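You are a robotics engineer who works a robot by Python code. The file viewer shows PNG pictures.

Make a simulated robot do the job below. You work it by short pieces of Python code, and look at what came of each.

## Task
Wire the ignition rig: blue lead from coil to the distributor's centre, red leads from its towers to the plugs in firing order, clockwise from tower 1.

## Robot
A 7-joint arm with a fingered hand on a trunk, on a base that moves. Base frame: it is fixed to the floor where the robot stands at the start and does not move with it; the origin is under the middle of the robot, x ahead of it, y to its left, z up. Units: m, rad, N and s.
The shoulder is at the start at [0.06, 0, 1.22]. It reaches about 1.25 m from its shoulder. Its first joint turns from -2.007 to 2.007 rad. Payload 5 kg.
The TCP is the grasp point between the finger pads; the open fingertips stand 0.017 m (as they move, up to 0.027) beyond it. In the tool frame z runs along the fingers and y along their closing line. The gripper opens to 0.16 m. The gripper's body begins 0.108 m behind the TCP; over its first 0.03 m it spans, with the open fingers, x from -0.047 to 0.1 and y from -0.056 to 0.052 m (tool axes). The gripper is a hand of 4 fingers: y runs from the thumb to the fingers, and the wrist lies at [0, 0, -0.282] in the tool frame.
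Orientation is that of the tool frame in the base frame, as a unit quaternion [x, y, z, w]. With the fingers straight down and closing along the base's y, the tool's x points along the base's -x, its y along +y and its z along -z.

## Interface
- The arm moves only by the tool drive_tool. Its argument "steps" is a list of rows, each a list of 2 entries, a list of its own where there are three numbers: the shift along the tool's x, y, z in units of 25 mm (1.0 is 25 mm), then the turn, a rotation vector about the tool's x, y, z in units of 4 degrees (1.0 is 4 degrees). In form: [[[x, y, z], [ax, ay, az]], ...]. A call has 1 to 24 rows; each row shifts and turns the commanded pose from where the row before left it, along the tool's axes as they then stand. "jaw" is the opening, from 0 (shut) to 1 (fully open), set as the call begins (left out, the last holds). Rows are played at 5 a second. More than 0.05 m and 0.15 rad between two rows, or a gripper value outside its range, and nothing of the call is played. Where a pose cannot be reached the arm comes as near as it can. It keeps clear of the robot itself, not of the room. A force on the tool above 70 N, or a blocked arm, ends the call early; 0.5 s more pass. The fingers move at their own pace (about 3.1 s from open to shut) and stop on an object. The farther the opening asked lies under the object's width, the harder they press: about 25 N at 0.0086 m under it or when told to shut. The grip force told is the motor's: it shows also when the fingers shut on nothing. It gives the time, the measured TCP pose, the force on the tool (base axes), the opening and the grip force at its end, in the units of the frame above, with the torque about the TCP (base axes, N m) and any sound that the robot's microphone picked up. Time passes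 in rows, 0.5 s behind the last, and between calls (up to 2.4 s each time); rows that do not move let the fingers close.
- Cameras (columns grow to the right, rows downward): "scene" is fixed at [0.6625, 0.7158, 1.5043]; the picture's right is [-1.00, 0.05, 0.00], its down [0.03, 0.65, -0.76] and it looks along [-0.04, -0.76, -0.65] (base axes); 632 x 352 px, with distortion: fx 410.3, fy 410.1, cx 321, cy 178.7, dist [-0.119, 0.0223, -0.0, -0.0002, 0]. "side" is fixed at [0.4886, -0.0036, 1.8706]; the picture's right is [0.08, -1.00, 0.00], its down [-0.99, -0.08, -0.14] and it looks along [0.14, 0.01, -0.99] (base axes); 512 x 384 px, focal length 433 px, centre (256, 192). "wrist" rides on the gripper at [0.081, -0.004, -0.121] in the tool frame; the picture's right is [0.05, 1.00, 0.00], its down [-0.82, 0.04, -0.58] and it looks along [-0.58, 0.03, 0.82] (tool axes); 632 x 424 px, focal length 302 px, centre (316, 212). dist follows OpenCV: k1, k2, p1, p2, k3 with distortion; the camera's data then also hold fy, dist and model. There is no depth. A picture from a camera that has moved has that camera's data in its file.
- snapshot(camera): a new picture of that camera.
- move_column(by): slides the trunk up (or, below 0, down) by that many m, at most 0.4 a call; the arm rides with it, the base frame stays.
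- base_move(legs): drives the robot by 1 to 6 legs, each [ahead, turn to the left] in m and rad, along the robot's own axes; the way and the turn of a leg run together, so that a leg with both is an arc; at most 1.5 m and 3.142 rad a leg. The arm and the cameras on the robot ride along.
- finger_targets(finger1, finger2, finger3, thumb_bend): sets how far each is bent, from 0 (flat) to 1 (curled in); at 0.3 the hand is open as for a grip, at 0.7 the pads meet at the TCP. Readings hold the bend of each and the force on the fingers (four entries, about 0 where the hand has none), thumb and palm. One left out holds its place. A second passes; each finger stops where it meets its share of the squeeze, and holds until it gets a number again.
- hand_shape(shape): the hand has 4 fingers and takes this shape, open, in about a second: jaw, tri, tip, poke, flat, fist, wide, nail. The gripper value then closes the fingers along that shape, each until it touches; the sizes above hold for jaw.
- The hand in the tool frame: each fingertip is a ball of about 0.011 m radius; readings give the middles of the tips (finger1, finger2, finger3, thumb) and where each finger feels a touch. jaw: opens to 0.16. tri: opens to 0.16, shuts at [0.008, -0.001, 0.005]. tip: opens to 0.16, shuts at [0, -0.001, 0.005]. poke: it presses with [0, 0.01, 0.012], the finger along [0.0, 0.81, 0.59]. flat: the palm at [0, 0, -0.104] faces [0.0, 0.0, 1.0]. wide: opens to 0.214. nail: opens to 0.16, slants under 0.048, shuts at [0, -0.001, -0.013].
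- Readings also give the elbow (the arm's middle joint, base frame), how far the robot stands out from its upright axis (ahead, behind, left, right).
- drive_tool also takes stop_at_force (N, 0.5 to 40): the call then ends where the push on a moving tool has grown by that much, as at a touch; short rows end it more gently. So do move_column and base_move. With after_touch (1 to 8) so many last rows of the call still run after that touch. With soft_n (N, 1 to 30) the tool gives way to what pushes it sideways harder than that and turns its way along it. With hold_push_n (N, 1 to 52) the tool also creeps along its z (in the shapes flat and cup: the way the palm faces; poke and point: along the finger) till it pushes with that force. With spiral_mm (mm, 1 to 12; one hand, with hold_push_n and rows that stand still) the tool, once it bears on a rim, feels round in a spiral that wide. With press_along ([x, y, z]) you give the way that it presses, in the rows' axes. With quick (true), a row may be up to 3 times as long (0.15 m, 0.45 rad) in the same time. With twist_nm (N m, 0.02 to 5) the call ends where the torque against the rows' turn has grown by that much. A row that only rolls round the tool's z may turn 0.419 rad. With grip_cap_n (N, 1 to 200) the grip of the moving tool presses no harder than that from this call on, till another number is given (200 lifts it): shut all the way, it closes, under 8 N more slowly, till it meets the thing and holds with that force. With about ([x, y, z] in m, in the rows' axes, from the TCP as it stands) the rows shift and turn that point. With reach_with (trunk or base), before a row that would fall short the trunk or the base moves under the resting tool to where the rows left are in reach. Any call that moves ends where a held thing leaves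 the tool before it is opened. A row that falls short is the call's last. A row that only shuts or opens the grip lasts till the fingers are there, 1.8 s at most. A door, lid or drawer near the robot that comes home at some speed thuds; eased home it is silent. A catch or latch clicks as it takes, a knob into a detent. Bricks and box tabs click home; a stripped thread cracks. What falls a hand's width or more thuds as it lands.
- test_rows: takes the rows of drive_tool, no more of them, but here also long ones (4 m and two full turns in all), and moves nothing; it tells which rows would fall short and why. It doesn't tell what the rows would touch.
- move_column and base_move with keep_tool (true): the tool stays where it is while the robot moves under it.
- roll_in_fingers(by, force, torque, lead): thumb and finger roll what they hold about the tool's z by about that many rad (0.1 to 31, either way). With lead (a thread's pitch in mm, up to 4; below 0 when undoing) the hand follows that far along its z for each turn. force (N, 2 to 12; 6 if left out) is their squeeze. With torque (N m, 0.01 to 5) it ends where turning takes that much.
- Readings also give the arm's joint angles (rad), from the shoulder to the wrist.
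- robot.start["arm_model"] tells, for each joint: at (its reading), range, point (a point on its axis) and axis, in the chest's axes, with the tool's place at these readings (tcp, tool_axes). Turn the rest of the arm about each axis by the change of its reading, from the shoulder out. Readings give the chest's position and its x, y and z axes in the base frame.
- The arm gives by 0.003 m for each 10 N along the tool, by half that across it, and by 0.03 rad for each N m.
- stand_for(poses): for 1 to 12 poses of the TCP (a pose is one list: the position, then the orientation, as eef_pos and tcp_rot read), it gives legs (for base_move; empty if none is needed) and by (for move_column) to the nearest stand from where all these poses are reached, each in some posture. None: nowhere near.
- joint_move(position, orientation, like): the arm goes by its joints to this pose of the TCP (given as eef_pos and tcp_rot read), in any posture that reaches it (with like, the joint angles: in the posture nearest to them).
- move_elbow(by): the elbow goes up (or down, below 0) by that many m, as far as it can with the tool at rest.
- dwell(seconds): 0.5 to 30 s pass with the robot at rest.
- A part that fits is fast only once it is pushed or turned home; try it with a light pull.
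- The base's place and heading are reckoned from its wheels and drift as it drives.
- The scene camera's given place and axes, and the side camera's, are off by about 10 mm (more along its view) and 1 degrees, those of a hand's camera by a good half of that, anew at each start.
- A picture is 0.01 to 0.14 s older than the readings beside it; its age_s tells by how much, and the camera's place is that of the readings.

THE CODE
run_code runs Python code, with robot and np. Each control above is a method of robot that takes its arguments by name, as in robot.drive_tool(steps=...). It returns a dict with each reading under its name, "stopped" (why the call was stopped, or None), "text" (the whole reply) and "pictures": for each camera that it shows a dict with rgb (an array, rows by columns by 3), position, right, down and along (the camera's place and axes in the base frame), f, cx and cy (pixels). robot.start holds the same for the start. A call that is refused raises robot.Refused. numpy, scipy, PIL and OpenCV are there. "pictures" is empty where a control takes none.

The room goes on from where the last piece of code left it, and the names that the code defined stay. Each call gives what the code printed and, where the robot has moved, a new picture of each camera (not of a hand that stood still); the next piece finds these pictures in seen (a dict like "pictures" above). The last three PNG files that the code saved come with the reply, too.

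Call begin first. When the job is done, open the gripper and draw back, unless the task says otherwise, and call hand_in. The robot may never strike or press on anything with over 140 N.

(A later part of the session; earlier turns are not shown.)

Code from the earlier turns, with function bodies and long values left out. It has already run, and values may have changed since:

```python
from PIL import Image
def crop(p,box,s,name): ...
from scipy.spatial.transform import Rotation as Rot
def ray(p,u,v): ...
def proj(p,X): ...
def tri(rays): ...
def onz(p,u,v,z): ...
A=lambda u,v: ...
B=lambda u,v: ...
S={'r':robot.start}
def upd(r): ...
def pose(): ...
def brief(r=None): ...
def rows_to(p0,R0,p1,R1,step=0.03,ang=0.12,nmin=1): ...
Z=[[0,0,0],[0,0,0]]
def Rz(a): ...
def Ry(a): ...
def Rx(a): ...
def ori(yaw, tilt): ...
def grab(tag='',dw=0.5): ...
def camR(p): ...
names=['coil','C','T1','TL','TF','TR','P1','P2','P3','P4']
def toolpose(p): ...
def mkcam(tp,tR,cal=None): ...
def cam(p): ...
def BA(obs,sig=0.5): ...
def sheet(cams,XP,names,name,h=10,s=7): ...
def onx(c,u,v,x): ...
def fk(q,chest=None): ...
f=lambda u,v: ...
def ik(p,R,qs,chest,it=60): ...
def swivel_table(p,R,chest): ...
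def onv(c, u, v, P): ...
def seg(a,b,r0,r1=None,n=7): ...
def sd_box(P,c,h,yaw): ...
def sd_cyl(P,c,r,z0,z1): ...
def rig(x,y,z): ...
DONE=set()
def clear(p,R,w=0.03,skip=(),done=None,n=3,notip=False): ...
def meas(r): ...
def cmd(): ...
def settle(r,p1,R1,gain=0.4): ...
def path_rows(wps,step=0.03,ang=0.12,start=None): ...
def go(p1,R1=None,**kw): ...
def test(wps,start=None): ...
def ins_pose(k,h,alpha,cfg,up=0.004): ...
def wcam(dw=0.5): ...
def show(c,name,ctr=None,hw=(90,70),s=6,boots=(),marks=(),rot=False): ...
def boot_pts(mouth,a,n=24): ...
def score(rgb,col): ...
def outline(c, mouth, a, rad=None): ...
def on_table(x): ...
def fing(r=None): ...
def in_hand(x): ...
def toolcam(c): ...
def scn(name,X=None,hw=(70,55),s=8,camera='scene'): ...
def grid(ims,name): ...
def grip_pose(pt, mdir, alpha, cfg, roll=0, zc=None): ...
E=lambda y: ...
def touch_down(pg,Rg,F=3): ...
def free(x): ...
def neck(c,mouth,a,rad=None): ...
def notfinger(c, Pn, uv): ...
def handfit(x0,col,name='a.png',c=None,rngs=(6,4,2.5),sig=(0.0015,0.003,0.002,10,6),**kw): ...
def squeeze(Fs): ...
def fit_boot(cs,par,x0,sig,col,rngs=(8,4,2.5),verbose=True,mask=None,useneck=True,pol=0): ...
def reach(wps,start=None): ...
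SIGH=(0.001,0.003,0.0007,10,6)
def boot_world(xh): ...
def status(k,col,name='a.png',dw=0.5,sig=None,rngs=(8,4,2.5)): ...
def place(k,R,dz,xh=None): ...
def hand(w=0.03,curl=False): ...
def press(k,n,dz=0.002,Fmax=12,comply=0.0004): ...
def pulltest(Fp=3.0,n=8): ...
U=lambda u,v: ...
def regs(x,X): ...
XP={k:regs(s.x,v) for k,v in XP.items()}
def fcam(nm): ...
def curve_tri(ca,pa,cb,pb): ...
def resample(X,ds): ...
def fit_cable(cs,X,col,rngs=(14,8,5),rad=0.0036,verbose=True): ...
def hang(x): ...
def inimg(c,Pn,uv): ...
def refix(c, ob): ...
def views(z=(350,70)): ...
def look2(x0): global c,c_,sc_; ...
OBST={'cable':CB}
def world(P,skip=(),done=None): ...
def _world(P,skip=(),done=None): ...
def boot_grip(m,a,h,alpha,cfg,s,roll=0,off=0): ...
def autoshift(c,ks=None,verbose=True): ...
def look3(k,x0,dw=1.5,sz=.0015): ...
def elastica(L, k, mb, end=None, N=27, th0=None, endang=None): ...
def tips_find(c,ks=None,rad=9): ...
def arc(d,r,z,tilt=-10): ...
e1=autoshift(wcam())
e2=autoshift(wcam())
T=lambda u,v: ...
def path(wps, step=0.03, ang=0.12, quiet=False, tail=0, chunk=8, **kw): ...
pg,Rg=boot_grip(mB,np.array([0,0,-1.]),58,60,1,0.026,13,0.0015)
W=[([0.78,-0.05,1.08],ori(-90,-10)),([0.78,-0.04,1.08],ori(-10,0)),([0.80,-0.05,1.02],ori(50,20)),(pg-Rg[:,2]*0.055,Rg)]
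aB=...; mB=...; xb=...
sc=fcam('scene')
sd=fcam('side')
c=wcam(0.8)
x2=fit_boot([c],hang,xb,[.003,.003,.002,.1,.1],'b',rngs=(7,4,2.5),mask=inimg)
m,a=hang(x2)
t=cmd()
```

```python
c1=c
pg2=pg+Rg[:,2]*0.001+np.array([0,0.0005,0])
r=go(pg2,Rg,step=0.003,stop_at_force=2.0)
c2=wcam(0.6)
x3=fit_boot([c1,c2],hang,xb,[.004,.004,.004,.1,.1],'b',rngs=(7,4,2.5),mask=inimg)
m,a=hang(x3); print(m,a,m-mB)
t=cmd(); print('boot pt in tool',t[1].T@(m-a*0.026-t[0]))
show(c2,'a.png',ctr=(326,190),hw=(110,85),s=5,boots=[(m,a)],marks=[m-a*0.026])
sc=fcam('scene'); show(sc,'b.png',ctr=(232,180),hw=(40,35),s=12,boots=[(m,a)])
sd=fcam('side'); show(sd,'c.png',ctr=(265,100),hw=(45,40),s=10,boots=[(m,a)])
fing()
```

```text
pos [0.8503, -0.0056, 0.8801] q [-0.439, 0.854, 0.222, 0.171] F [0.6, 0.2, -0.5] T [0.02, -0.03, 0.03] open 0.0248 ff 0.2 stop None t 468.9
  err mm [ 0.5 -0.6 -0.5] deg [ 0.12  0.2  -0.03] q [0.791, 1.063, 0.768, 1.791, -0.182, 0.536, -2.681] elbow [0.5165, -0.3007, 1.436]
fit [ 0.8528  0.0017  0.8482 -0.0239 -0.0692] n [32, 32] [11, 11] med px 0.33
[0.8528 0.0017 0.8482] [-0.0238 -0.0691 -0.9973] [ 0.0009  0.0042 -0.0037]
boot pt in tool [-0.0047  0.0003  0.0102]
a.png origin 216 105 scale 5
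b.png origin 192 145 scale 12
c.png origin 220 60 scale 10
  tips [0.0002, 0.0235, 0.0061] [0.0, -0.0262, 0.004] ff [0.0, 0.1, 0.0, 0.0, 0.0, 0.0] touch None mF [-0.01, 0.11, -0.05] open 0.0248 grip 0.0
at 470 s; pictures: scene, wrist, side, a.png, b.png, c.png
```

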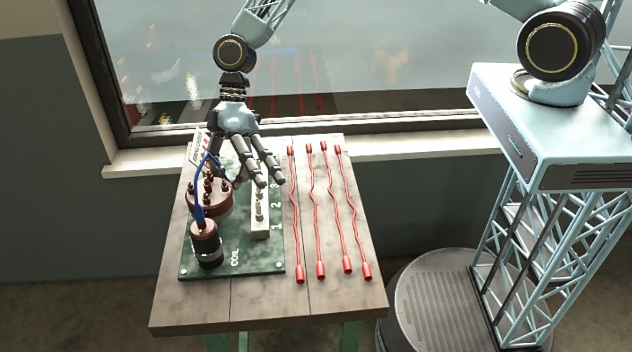

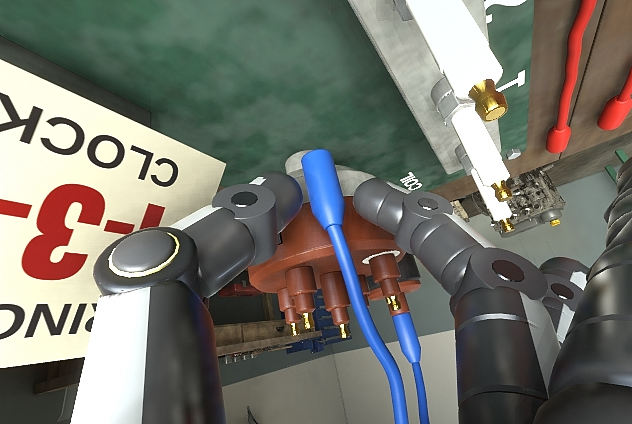

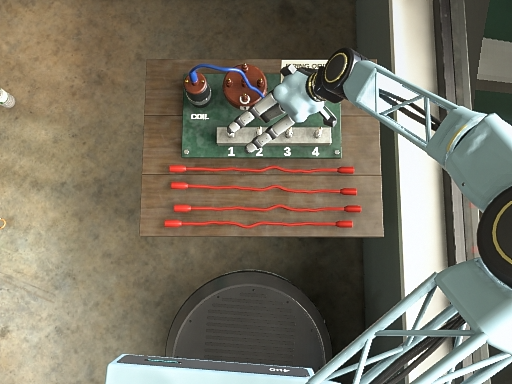

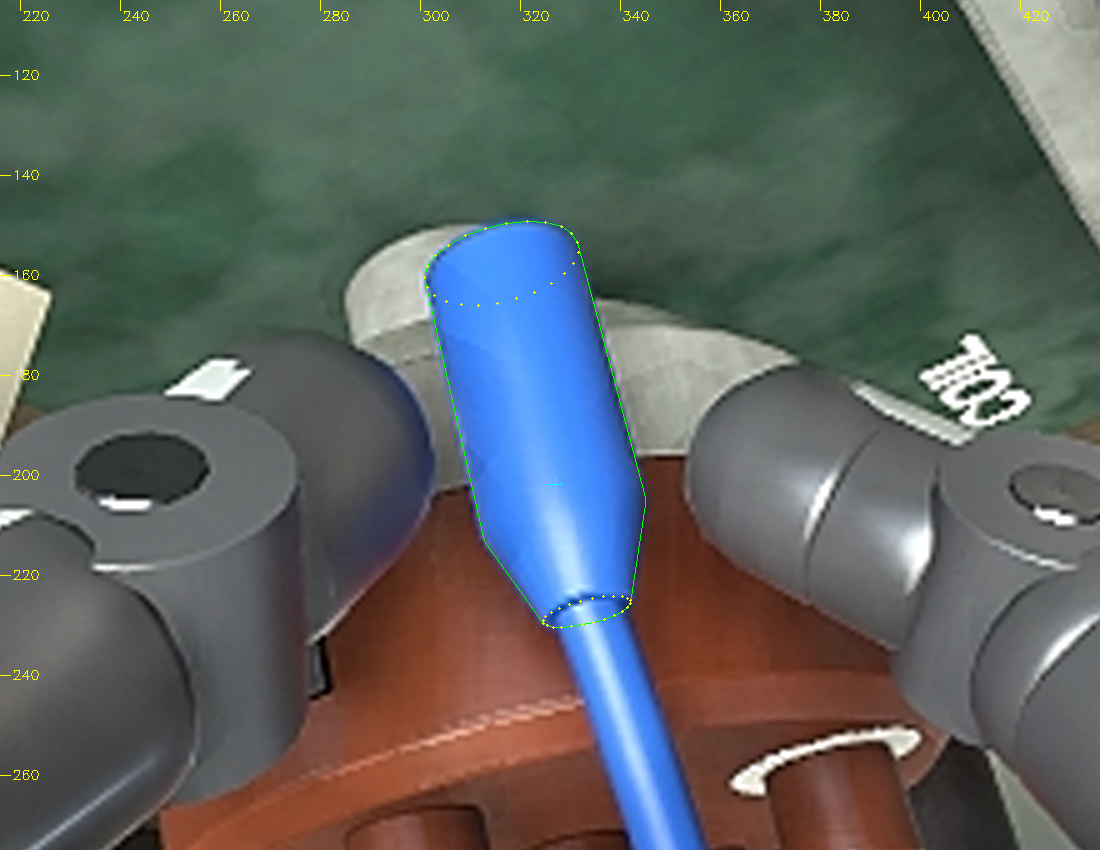

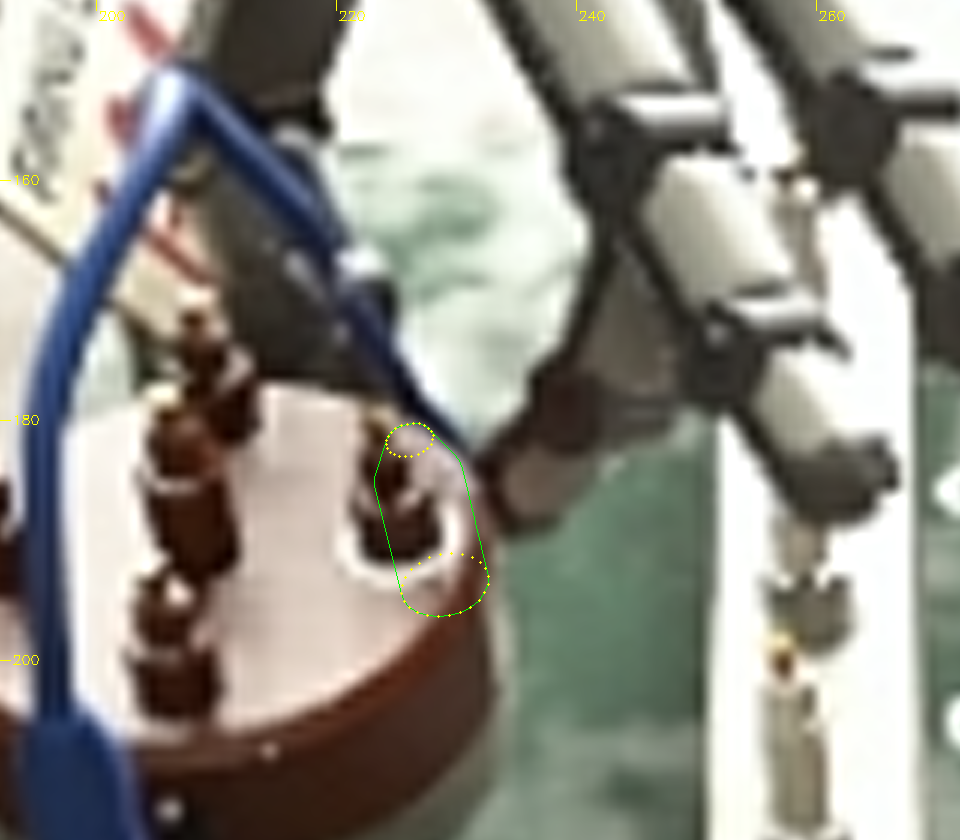

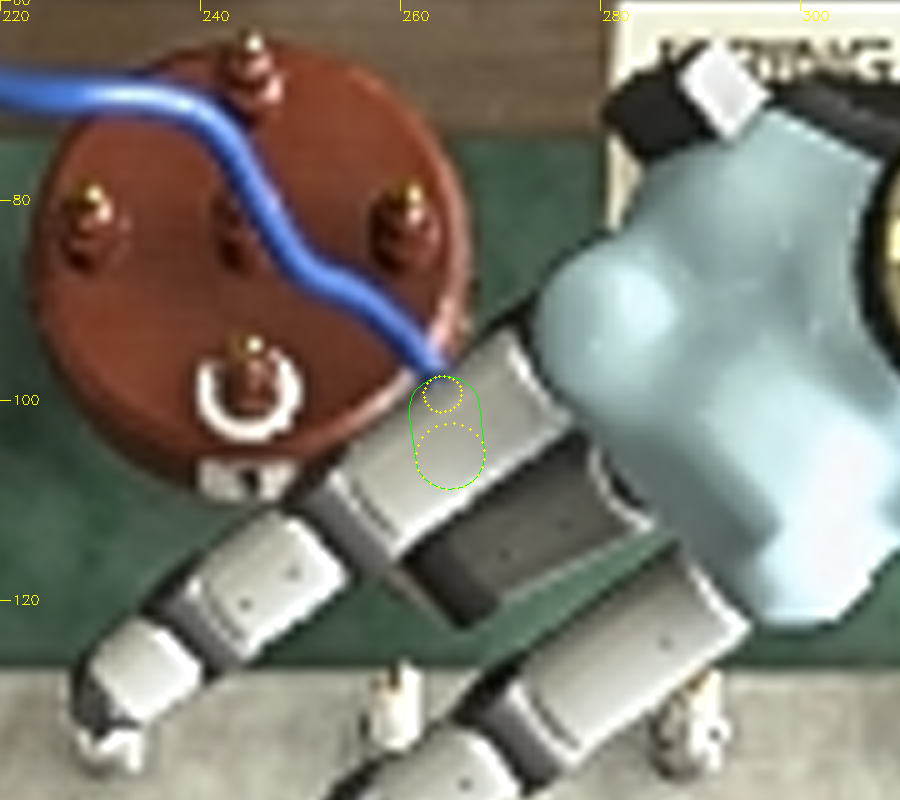

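```python
hv=Rz(58)@np.array([1.,0,0])
for d in (0,0.002,0.003,0.005): print(d,clear(pg2+hv*d,Rg,0.025,skip=('cable',),n=5))
pg3=pg2+hv*0.003
r=go(pg3,Rg,step=0.001,stop_at_force=1.5,tail=2); fing()
if not r['stopped']:
    r=upd(robot.drive_tool(steps=[Z]*8,jaw=0,grip_cap_n=3)); fing()
    S['cfg']=1
    c=wcam(0.6)
    print(SIGH)
    xh=handfit([0.002,-0.001,0.022,60,-13],'b','a.png',c=c,sig=(0.004,0.003,0.004,10,8))
    fing()
```

```text
0 [(3.3, 'ttip', 'cap'), (4.2, 'f1', 'P2'), (4.4, 'ftip', 'cap'), (6.7, 'f3', 'P1'), (7.3, 'thumb', 'sign')]
0.002 [(1.8, 'ttip', 'cap'), (2.5, 'ftip', 'cap'), (2.8, 'f1', 'P2'), (6.4, 'f3', 'P1'), (6.4, 'thumb', 'sign')]
0.003 [(1.0, 'ttip', 'cap'), (1.5, 'ftip', 'cap'), (2.2, 'f1', 'P2'), (5.9, 'thumb', 'sign'), (6.3, 'f3', 'P1')]
0.005 [(-1.0, 'ttip', 'cap'), (-0.3, 'ftip', 'cap'), (1.0, 'f1', 'P2'), (5.0, 'thumb', 'sign'), (6.2, 'f3', 'P1')]
pos [0.8512, -0.0014, 0.8806] q [-0.439, 0.854, 0.222, 0.171] F [0.3, 0.2, -0.3] T [-0.01, 0.01, -0.02] open 0.0248 ff 0.0 stop None t 470.9
  err mm [-0.2  1.   0. ] deg [ 0.12  0.2  -0.03] q [0.784, 1.063, 0.768, 1.789, -0.182, 0.536, -2.677] elbow [0.5198, -0.2983, 1.4364]
  tips [0.0002, 0.0235, 0.0061] [0.0, -0.0262, 0.004] ff [0.1, 0.0, 0.1, 0.0, 0.1, 0.0] touch None mF [-0.08, -0.24, -0.03] open 0.0248 grip 0.0
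  tips [-0.0004, 0.0182, 0.0069] [-0.0002, -0.0182, 0.0037] ff [0.0, 5.2, 0.0, 0.0, 3.5, 0.0] touch [None, [-0.0038, 0.0134, 0.0111], None, [0.0001, -0.0097, 0.0058]] mF [-1.92, -1.01, 0.21] open 0.0115 grip 3.3
(0.001, 0.003, 0.0007, 10, 6)
fit [ 0.0001  0.0013  0.0214 55.2838 -7.8545] n [6] [1] med px 0.06
a.png origin 236 130 scale 6
  tips [-0.0004, 0.0182, 0.0069] [-0.0002, -0.0182, 0.0037] ff [0.0, 5.3, 0.1, 0.1, 3.5, 0.1] touch [None, [-0.0044, 0.0126, 0.0123], None, [-0.0006, -0.0096, 0.0058]] mF [-2.78, -1.28, 0.16] open 0.0115 grip 3.3
at 474 s; pictures: scene, wrist, side, a.png
```

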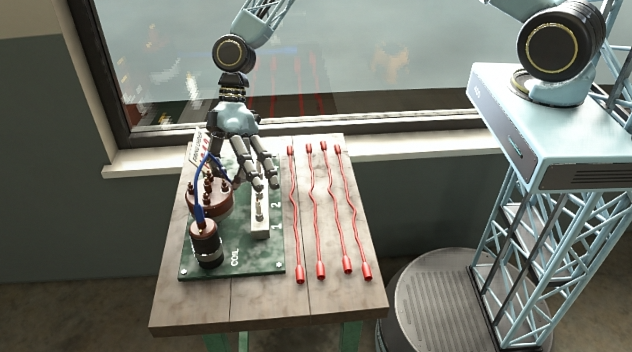

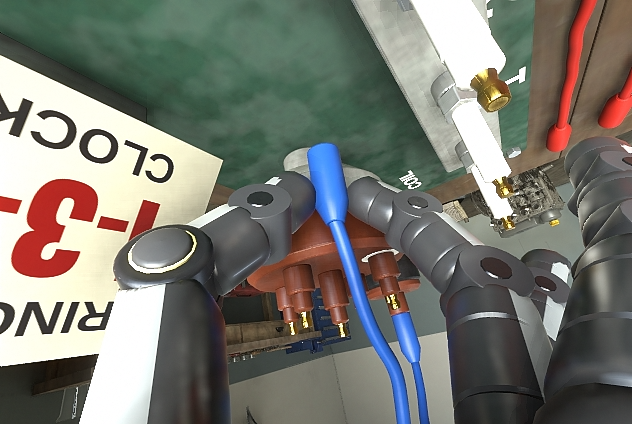

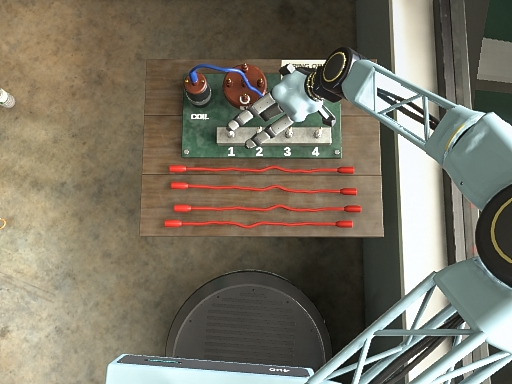

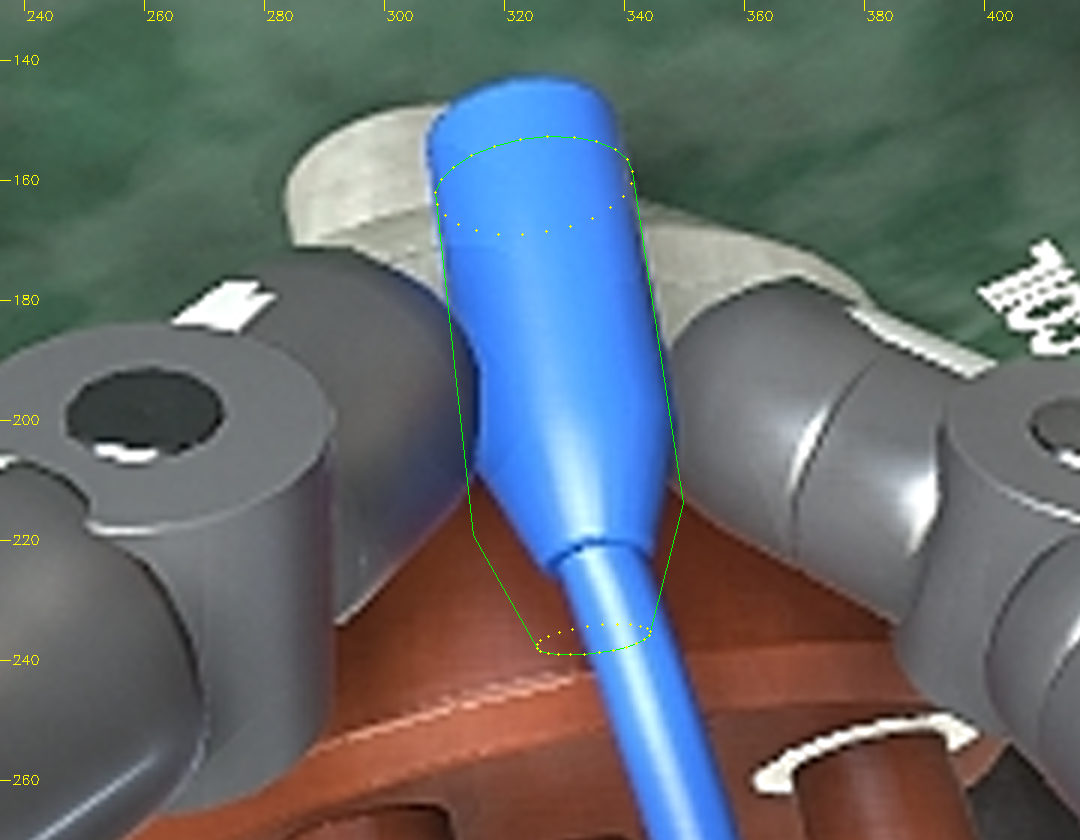

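```python
r=go(pg3-hv*0.004+[0,0,0.002],Rg,step=0.002,tail=3); fing()
c=wcam(0.6)
for x0 in ([0.003,0.001,0.028,60,-10],[0.0,0.001,0.027,60,-10]):
    xh=handfit(x0,'b','a.png',c=c,sig=(0.004,0.003,0.004,10,8),rngs=(9,6,4,2.5))
```

```text
pos [0.8492, -0.0048, 0.8837] q [-0.439, 0.854, 0.221, 0.17] F [0.7, 0.5, 0.6] T [0.03, 0.01, -0.03] open 0.0112 ff 2.9 stop None t 475.0
  err mm [-0.1  1.   1.1] deg [-0.03  0.25 -0.02] q [0.792, 1.059, 0.771, 1.794, -0.182, 0.539, -2.679] elbow [0.5138, -0.3018, 1.4345]
  tips [-0.0004, 0.0182, 0.0069] [-0.0002, -0.0182, 0.0037] ff [0.0, 3.3, 0.0, 0.1, 3.3, 0.0] touch [None, [-0.0018, 0.0102, 0.0063], None, [0.0014, -0.0073, 0.0054]] mF [-0.08, -0.04, 0.04] open 0.0112 grip 2.9
fit [ 0.0022  0.0019  0.0286 55.9259 -9.51  ] n [24] [11] med px 0.36
a.png origin 236 130 scale 6
fit [ 0.0019  0.0018  0.0285 56.2837 -9.4077] n [24] [11] med px 0.34
a.png origin 236 130 scale 6
at 476 s; pictures: scene, wrist, side, a.png
```

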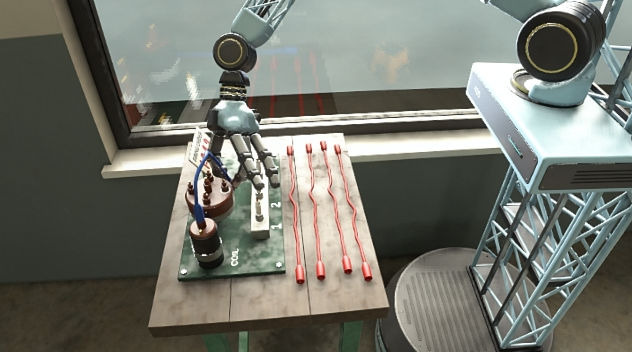

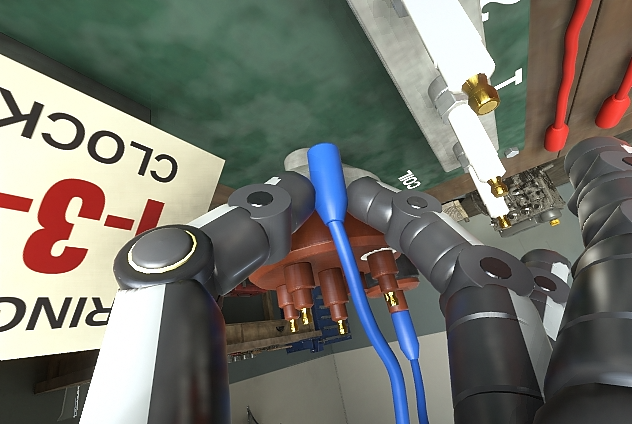

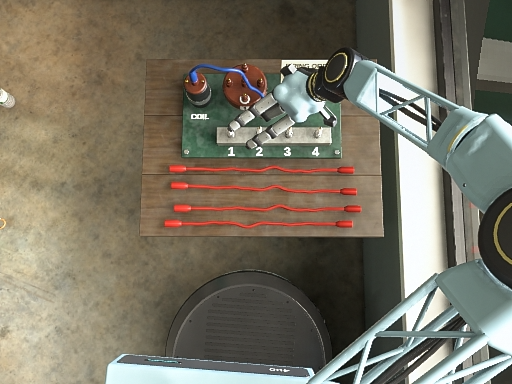

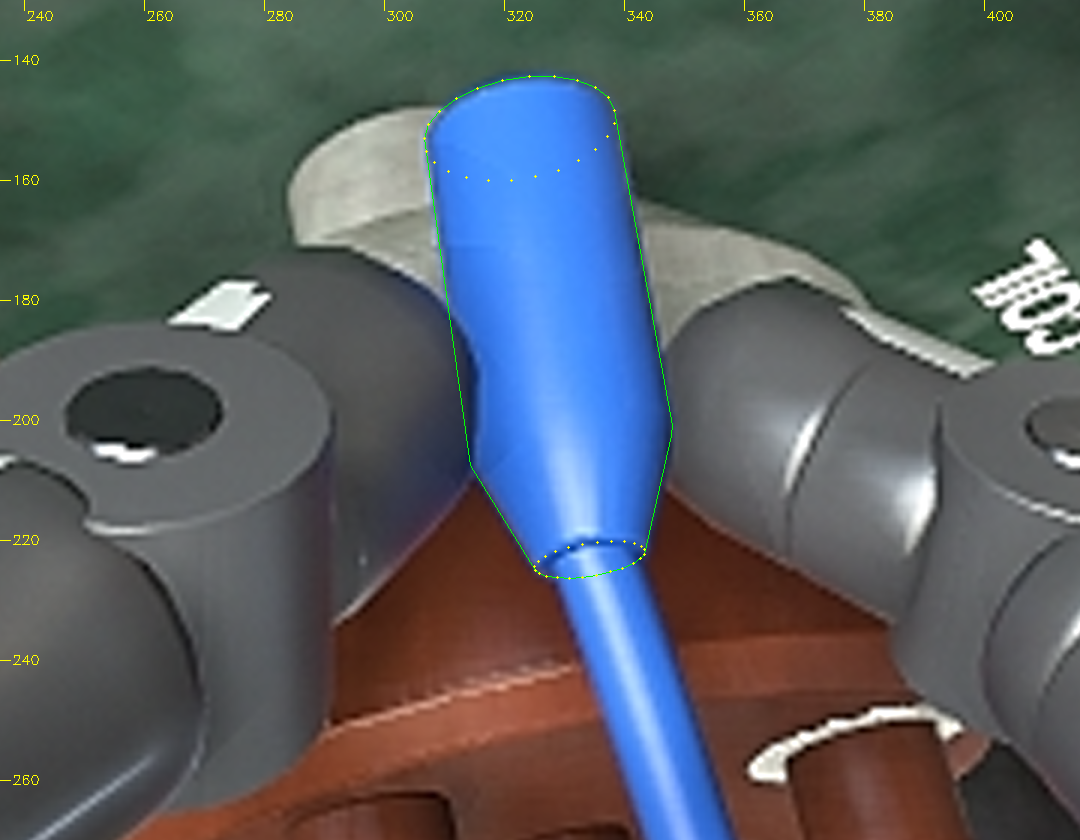

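```python
p,R=cmd()
r=go(p-hv*0.003+[0,0,0.012],R,step=0.004,quiet=True,stop_at_force=3); print(r['stopped'])
squeeze((6,))
p,R=cmd()
r=go(p+[0,0,0.092],R,step=0.008,tail=2,stop_at_force=4); fing()
c=wcam(0.6); xh=handfit(S['xh'],'b','a.png',c=c,sig=(0.002,0.003,0.002,10,8),rngs=(9,6,4,2.5))
print(boot_world(xh))
scn('b.png',hw=(70,60),s=7)
```

```text
None
  tips [-0.0004, 0.0182, 0.0069] [-0.0002, -0.0182, 0.0037] ff [0.0, 3.3, 0.0, 0.0, 3.3, 0.1] touch [None, [-0.0013, 0.0094, 0.0058], None, [0.0027, -0.0065, 0.0058]] mF [-0.06, -0.09, 0.17] open 0.0112 grip 3.4
pos [0.8468, -0.0079, 0.9876] q [-0.439, 0.854, 0.221, 0.169] F [0.7, -0.4, -0.1] T [0.03, -0.02, -0.02] open 0.0112 ff 2.9 stop None t 482.2
  err mm [-0.5 -0.   0.8] deg [-0.06  0.19  0.02] q [0.86, 0.916, 0.869, 1.819, -0.14, 0.66, -2.634] elbow [0.4737, -0.2921, 1.5033]
  tips [-0.0004, 0.0182, 0.0069] [0.0007, -0.0183, 0.0049] ff [0.0, 3.3, 0.0, 0.0, 3.4, 0.0] touch [None, [-0.0012, 0.0087, 0.0062], None, [0.0019, -0.0073, 0.0057]] mF [-0.27, -0.12, 0.23] open 0.0112 grip 2.9
fit [ 0.0028  0.002   0.0289 54.8421 -9.8267] n [24] [11] med px 0.23
a.png origin 236 130 scale 6
(array([ 0.8446, -0.0032,  0.9544]), array([-0.0971, -0.0469, -0.9942]))
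at 483 s; pictures: scene, wrist, side, a.png, b.png
```

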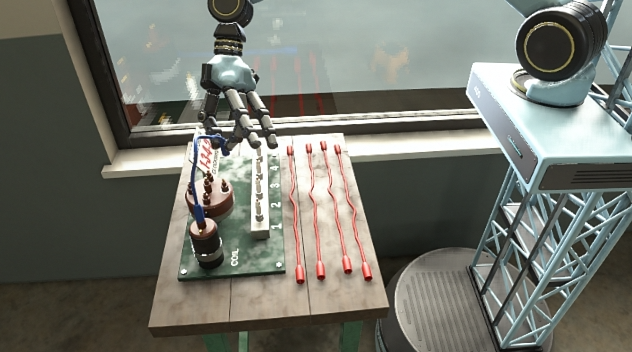

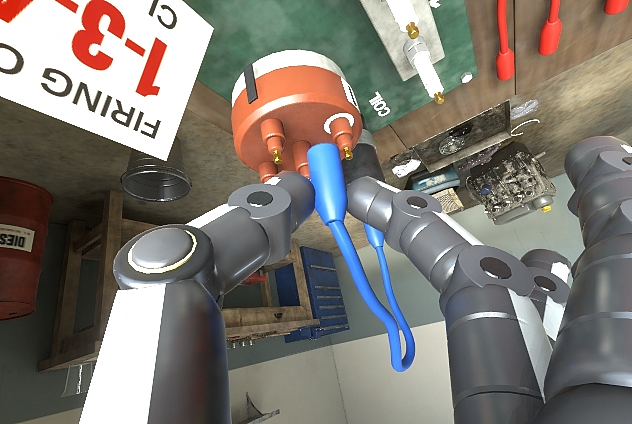

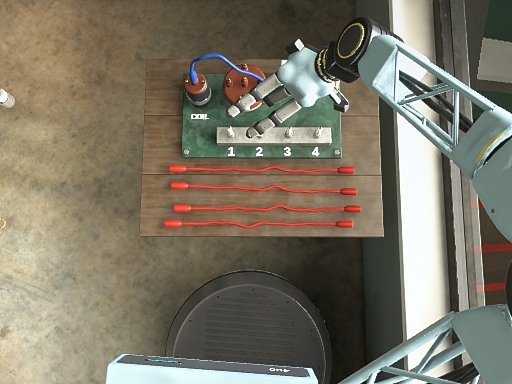

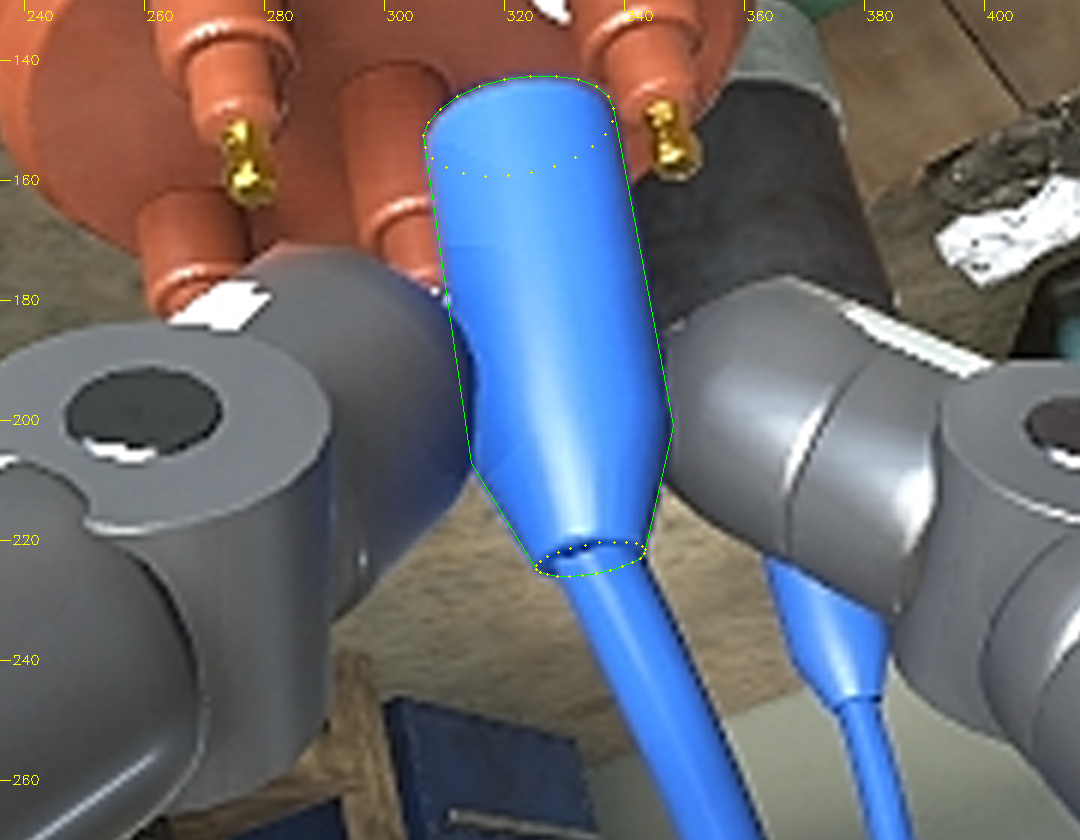

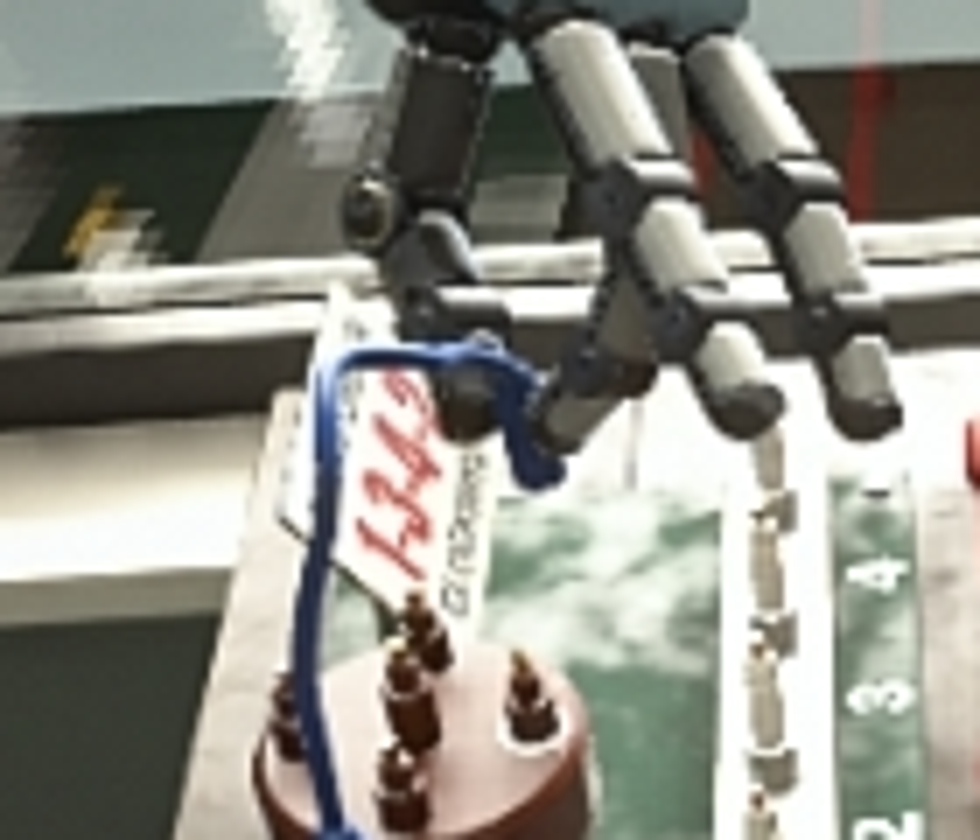

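```python
for F in (8,12,16,20):
    squeeze((F,))
c=wcam(0.6); xh=handfit(S['xh'],'b','a.png',c=c,sig=(0.002,0.003,0.002,10,8),rngs=(9,6,4,2.5))
print(boot_world(xh))
```

```text
tips [-0.0004, 0.0182, 0.0069] [-0.0005, -0.0181, 0.0041] ff [0.0, 4.1, 0.0, 0.0, 4.1, 0.1] touch [None, [-0.001, 0.0095, 0.006], None, [0.0008, -0.0069, 0.0056]] mF [0.0, -0.24, -0.34] open 0.0116 grip 3.4
  tips [-0.0004, 0.0182, 0.0069] [-0.0005, -0.0181, 0.0041] ff [0.1, 5.5, 0.1, 0.1, 5.5, 0.0] touch [None, [-0.0007, 0.0089, 0.0065], None, [0.0013, -0.0068, 0.0056]] mF [0.25, -0.35, -0.08] open 0.0105 grip 5.5
  tips [-0.0001, 0.0173, 0.0075] [0.0001, -0.0168, 0.0038] ff [0.0, 7.0, 0.0, 0.0, 7.0, 0.0] touch [None, [-0.0012, 0.0089, 0.0061], None, [0.0012, -0.0068, 0.0051]] mF [-0.08, -0.03, -0.03] open 0.0104 grip 7.3
  tips [-0.0001, 0.0173, 0.0075] [0.0001, -0.0168, 0.0038] ff [0.0, 8.5, 0.0, 0.0, 8.6, 0.0] touch [None, [-0.0006, 0.0101, 0.0062], None, [0.0009, -0.0068, 0.0051]] mF [-0.02, -0.09, -0.02] open 0.0106 grip 9.3
fit [  0.0021   0.0021   0.0283  54.8575 -10.9824] n [23] [11] med px 0.25
a.png origin 236 130 scale 6
(array([ 0.8446, -0.004 ,  0.9551]), array([-0.0798, -0.0571, -0.9952]))
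at 488 s; pictures: scene, wrist, side, a.png
```

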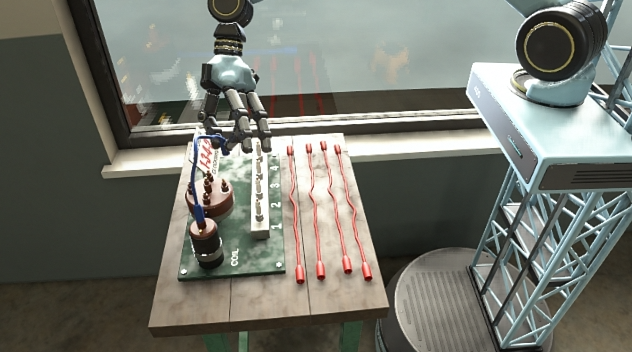

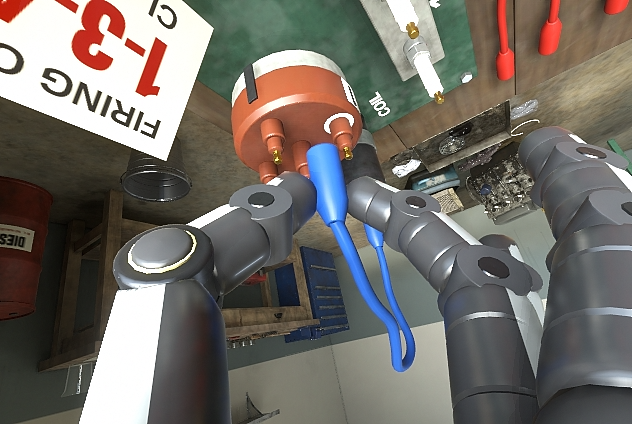

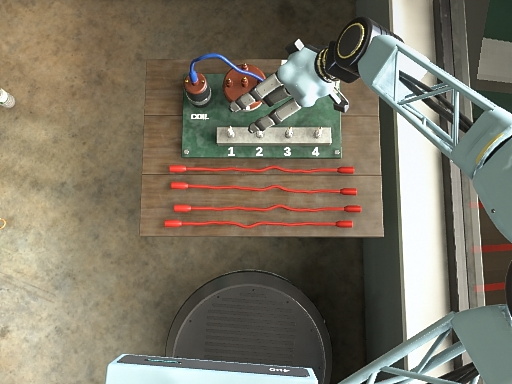

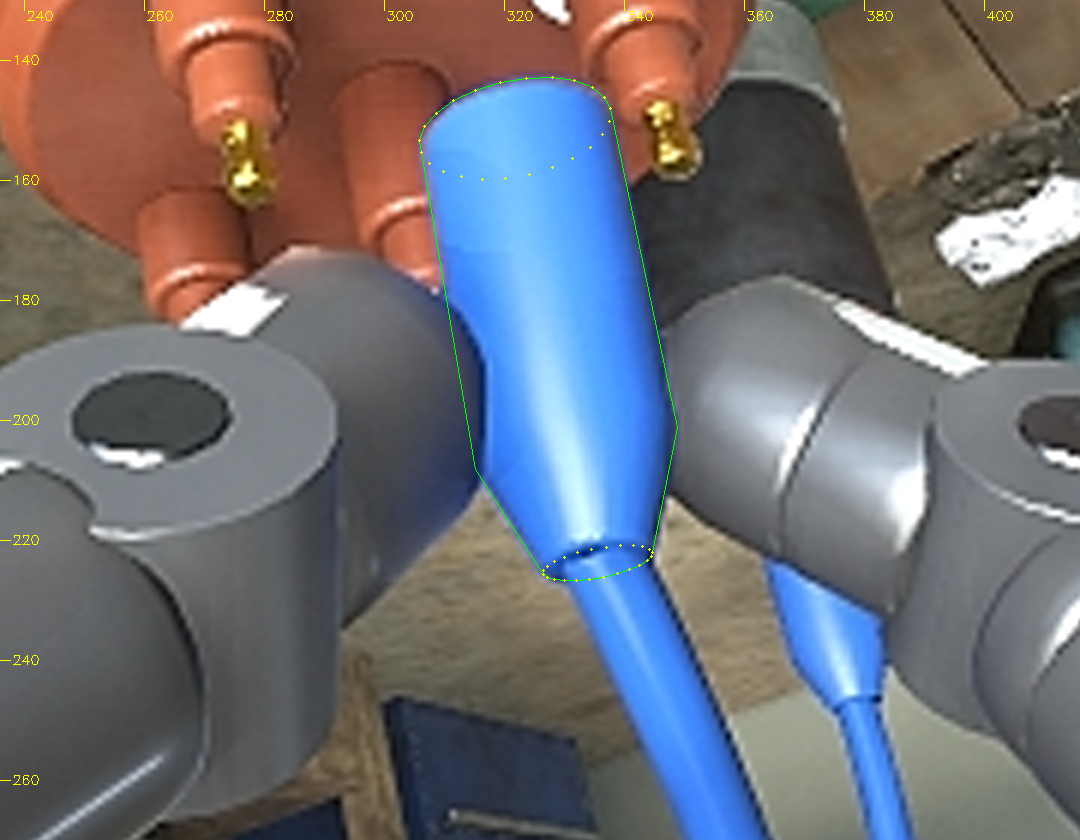

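```python
def upright(R,xh):
    a=R@in_hand(xh)[1]; ax=np.cross(a,[0,0,-1.]); s=np.linalg.norm(ax)
    return Rot.from_rotvec(ax/max(s,1e-9)*np.arctan2(s,-a[2])).as_matrix()@R
o=tips_find(c,['TR','T1']); print(o)
p,R=cmd(); R1=upright(R,S['xh'])
print(clear(place('C',R1,-0.018),R1,0.012,skip=('cable','C'),n=5))
p1=place('C',R1,0.016)
reach([(p1,R1),(place('C',R1,-0.02),R1)])
r=go(p1,R1,step=0.008,ang=0.05,tail=2,stop_at_force=4)
m,a=status('C','b',dw=0.8)
c=S['c']; print(tips_find(c,['TR','T1','C']))
show(c,'a.png',ctr=(326,160),hw=(100,80),s=5,boots=[(m,a)],marks=[XP[k] for k in names])
sc=fcam('scene'); show(sc,'b.png',ctr=(208,170),hw=(40,35),s=12,boots=[(m,a)],marks=[XP['C']])
```

```text
{'TR': array([ 2.2858, -0.4002]), 'T1': array([ 2.2345, -0.4123])}
[(9.8, 'ttip', 'TF'), (14.2, 'ttip', 'TR'), (17.6, 'ftip', 'T1'), (19.7, 'ftip', 'TL'), (20.0, 'thumb', 'TR')]
pos [0.8829, 0.0453, 0.9851] q [-0.445, 0.839, 0.224, 0.218] F [0.4, -0.2, -0.7] T [0.02, -0.05, 0.0] open 0.0106 ff 9.0 stop None t 491.1
  err mm [-0.1  0.1 -0.9] deg [-0.3  -0.41  0.15] q [0.801, 0.963, 0.892, 1.796, -0.11, 0.555, -2.662] elbow [0.4996, -0.2828, 1.4824]
fit [  0.0017   0.002    0.0284  56.2334 -10.6412] n [23] [10] med px 0.25
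mouth-post mm [ 0.2  0.3 15.5] axis [ 0.01  0.02 -1.  ] lean 1.3 F [0.14, -0.12, 0.01] open 0.0106
a.png origin 226 130 scale 5
{'TR': array([4.8753, 0.6415]), 'T1': array([ 3.7473, -0.1597]), 'C': array([3.2795, 1.0946])}
a.png origin 226 80 scale 5
b.png origin 168 135 scale 12
at 492 s; pictures: scene, wrist, side, a.png, b.png
```

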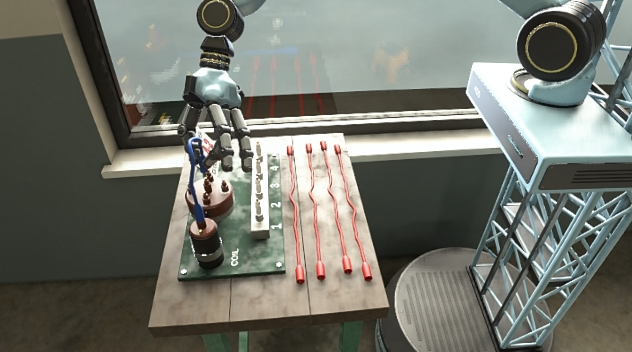

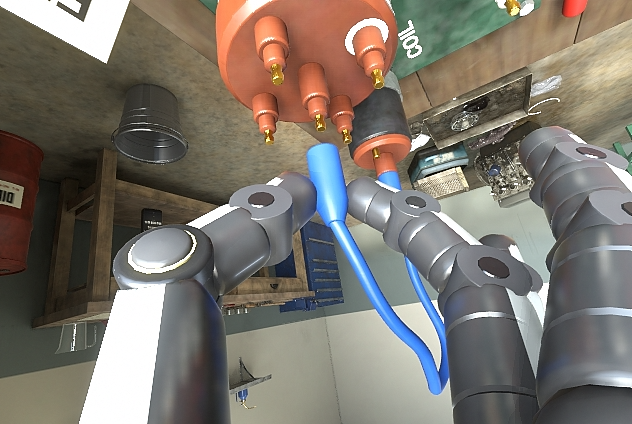

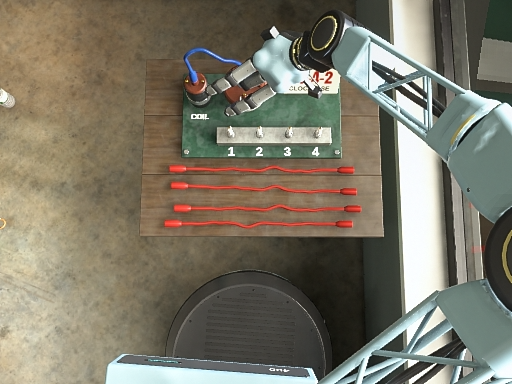

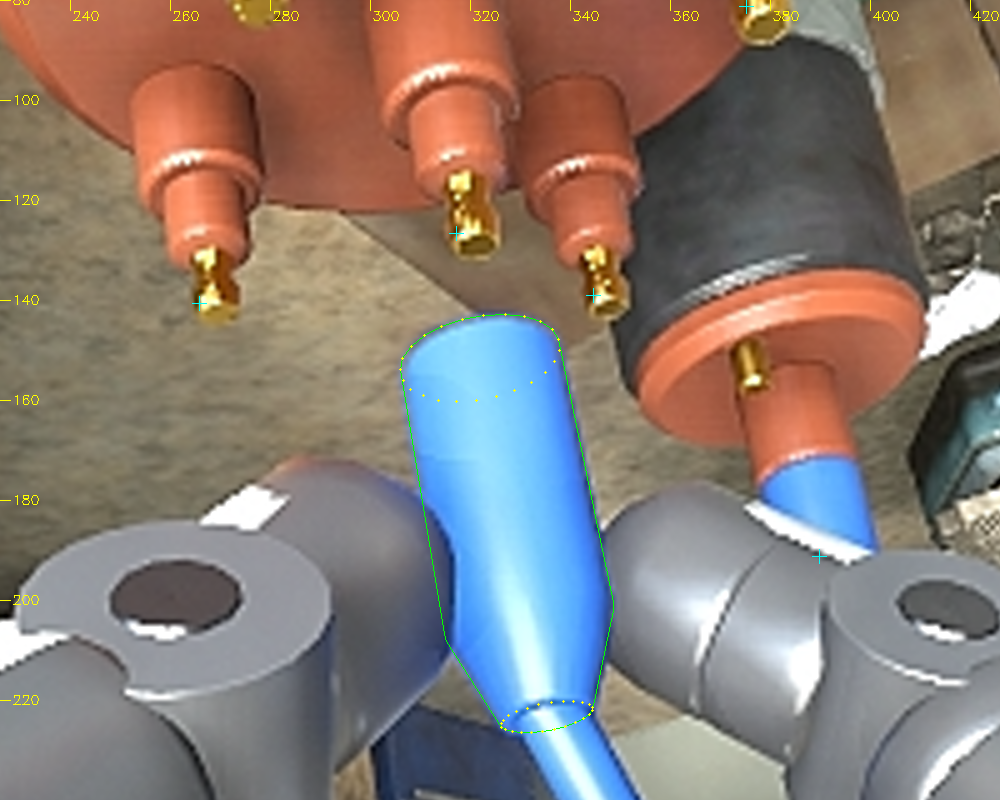

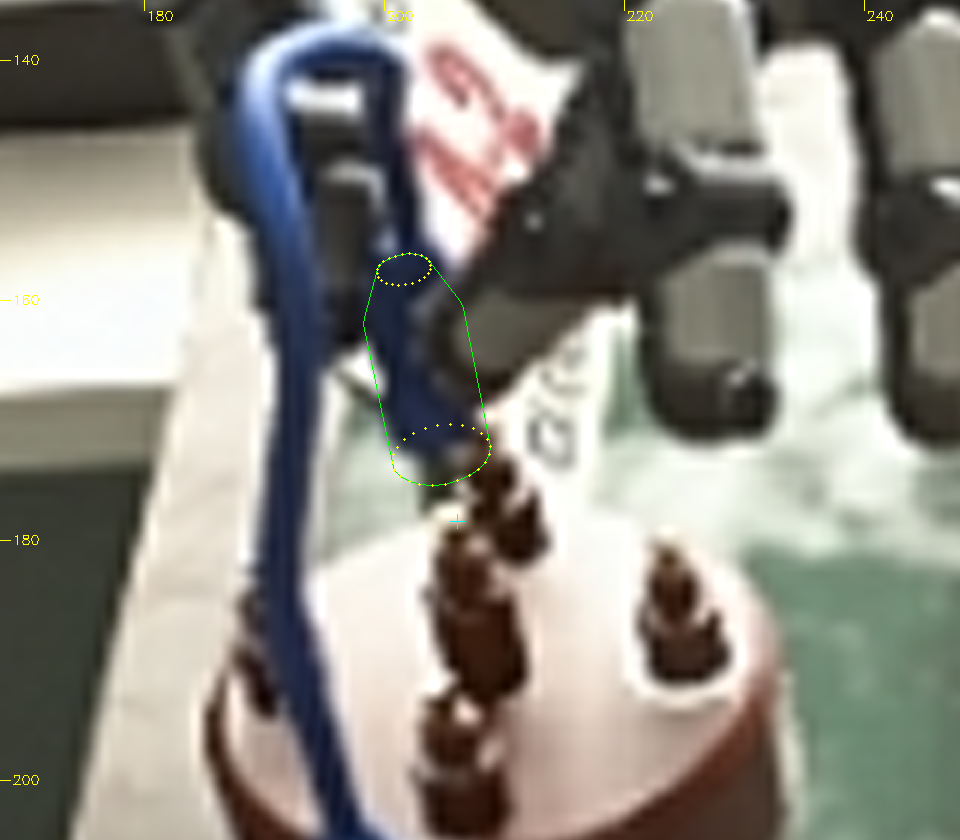

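```python
for k in ('C','T1','TL','TF','TR'): XP[k]=XP[k]+[-0.0006,0.0021,0]
x0=S['xh'].copy(); x0[0]=0.0004
xh=handfit(x0,'b',None,c=S['c'],sig=(0.0003,0.003,0.003,10,6))
R1=upright(cmd()[1],xh)
r=go(place('C',R1,0.003),R1,step=0.003,tail=2,stop_at_force=3)
m,a=status('C','b',dw=0.8,sig=(0.0003,0.003,0.001,10,6))
c=S['c']; print(tips_find(c,['TR','T1','TF']))
show(c,'a.png',ctr=(326,160),hw=(80,60),s=6,boots=[(m,a)],marks=[XP[k] for k in names])
sc=fcam('scene'); show(sc,'b.png',ctr=(208,170),hw=(40,35),s=12,boots=[(m,a)],marks=[XP['C']])
```

```text
fit [  0.0004   0.002    0.0278  57.7377 -10.8864] n [23] [10] med px 0.21
pos [0.8833, 0.0481, 0.9713] q [-0.445, 0.847, 0.215, 0.196] F [-0.7, -0.4, -0.8] T [0.0, 0.0, 0.01] open 0.0111 ff 9.0 stop None t 493.6
  err mm [ 0.1 -0.8 -1.4] deg [-0.02  0.07  0.03] q [0.749, 0.953, 0.845, 1.78, -0.127, 0.569, -2.621] elbow [0.5118, -0.2656, 1.4861]
fit [  0.0004   0.002    0.0279  57.6995 -10.822 ] n [23] [11] med px 0.25
mouth-post mm [-0.  -0.3  2.3] axis [-0. -0. -1.] lean 0.1 F [0.12, -0.31, -0.04] open 0.0111
a.png origin 226 130 scale 5
{'TR': array([ 0.1212, -1.0381]), 'T1': array([-0.0181, -1.4523]), 'TF': array([-0.9829,  0.278 ])}
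a.png origin 246 100 scale 6
b.png origin 168 135 scale 12
at 494 s; pictures: scene, wrist, side, a.png, b.png
```

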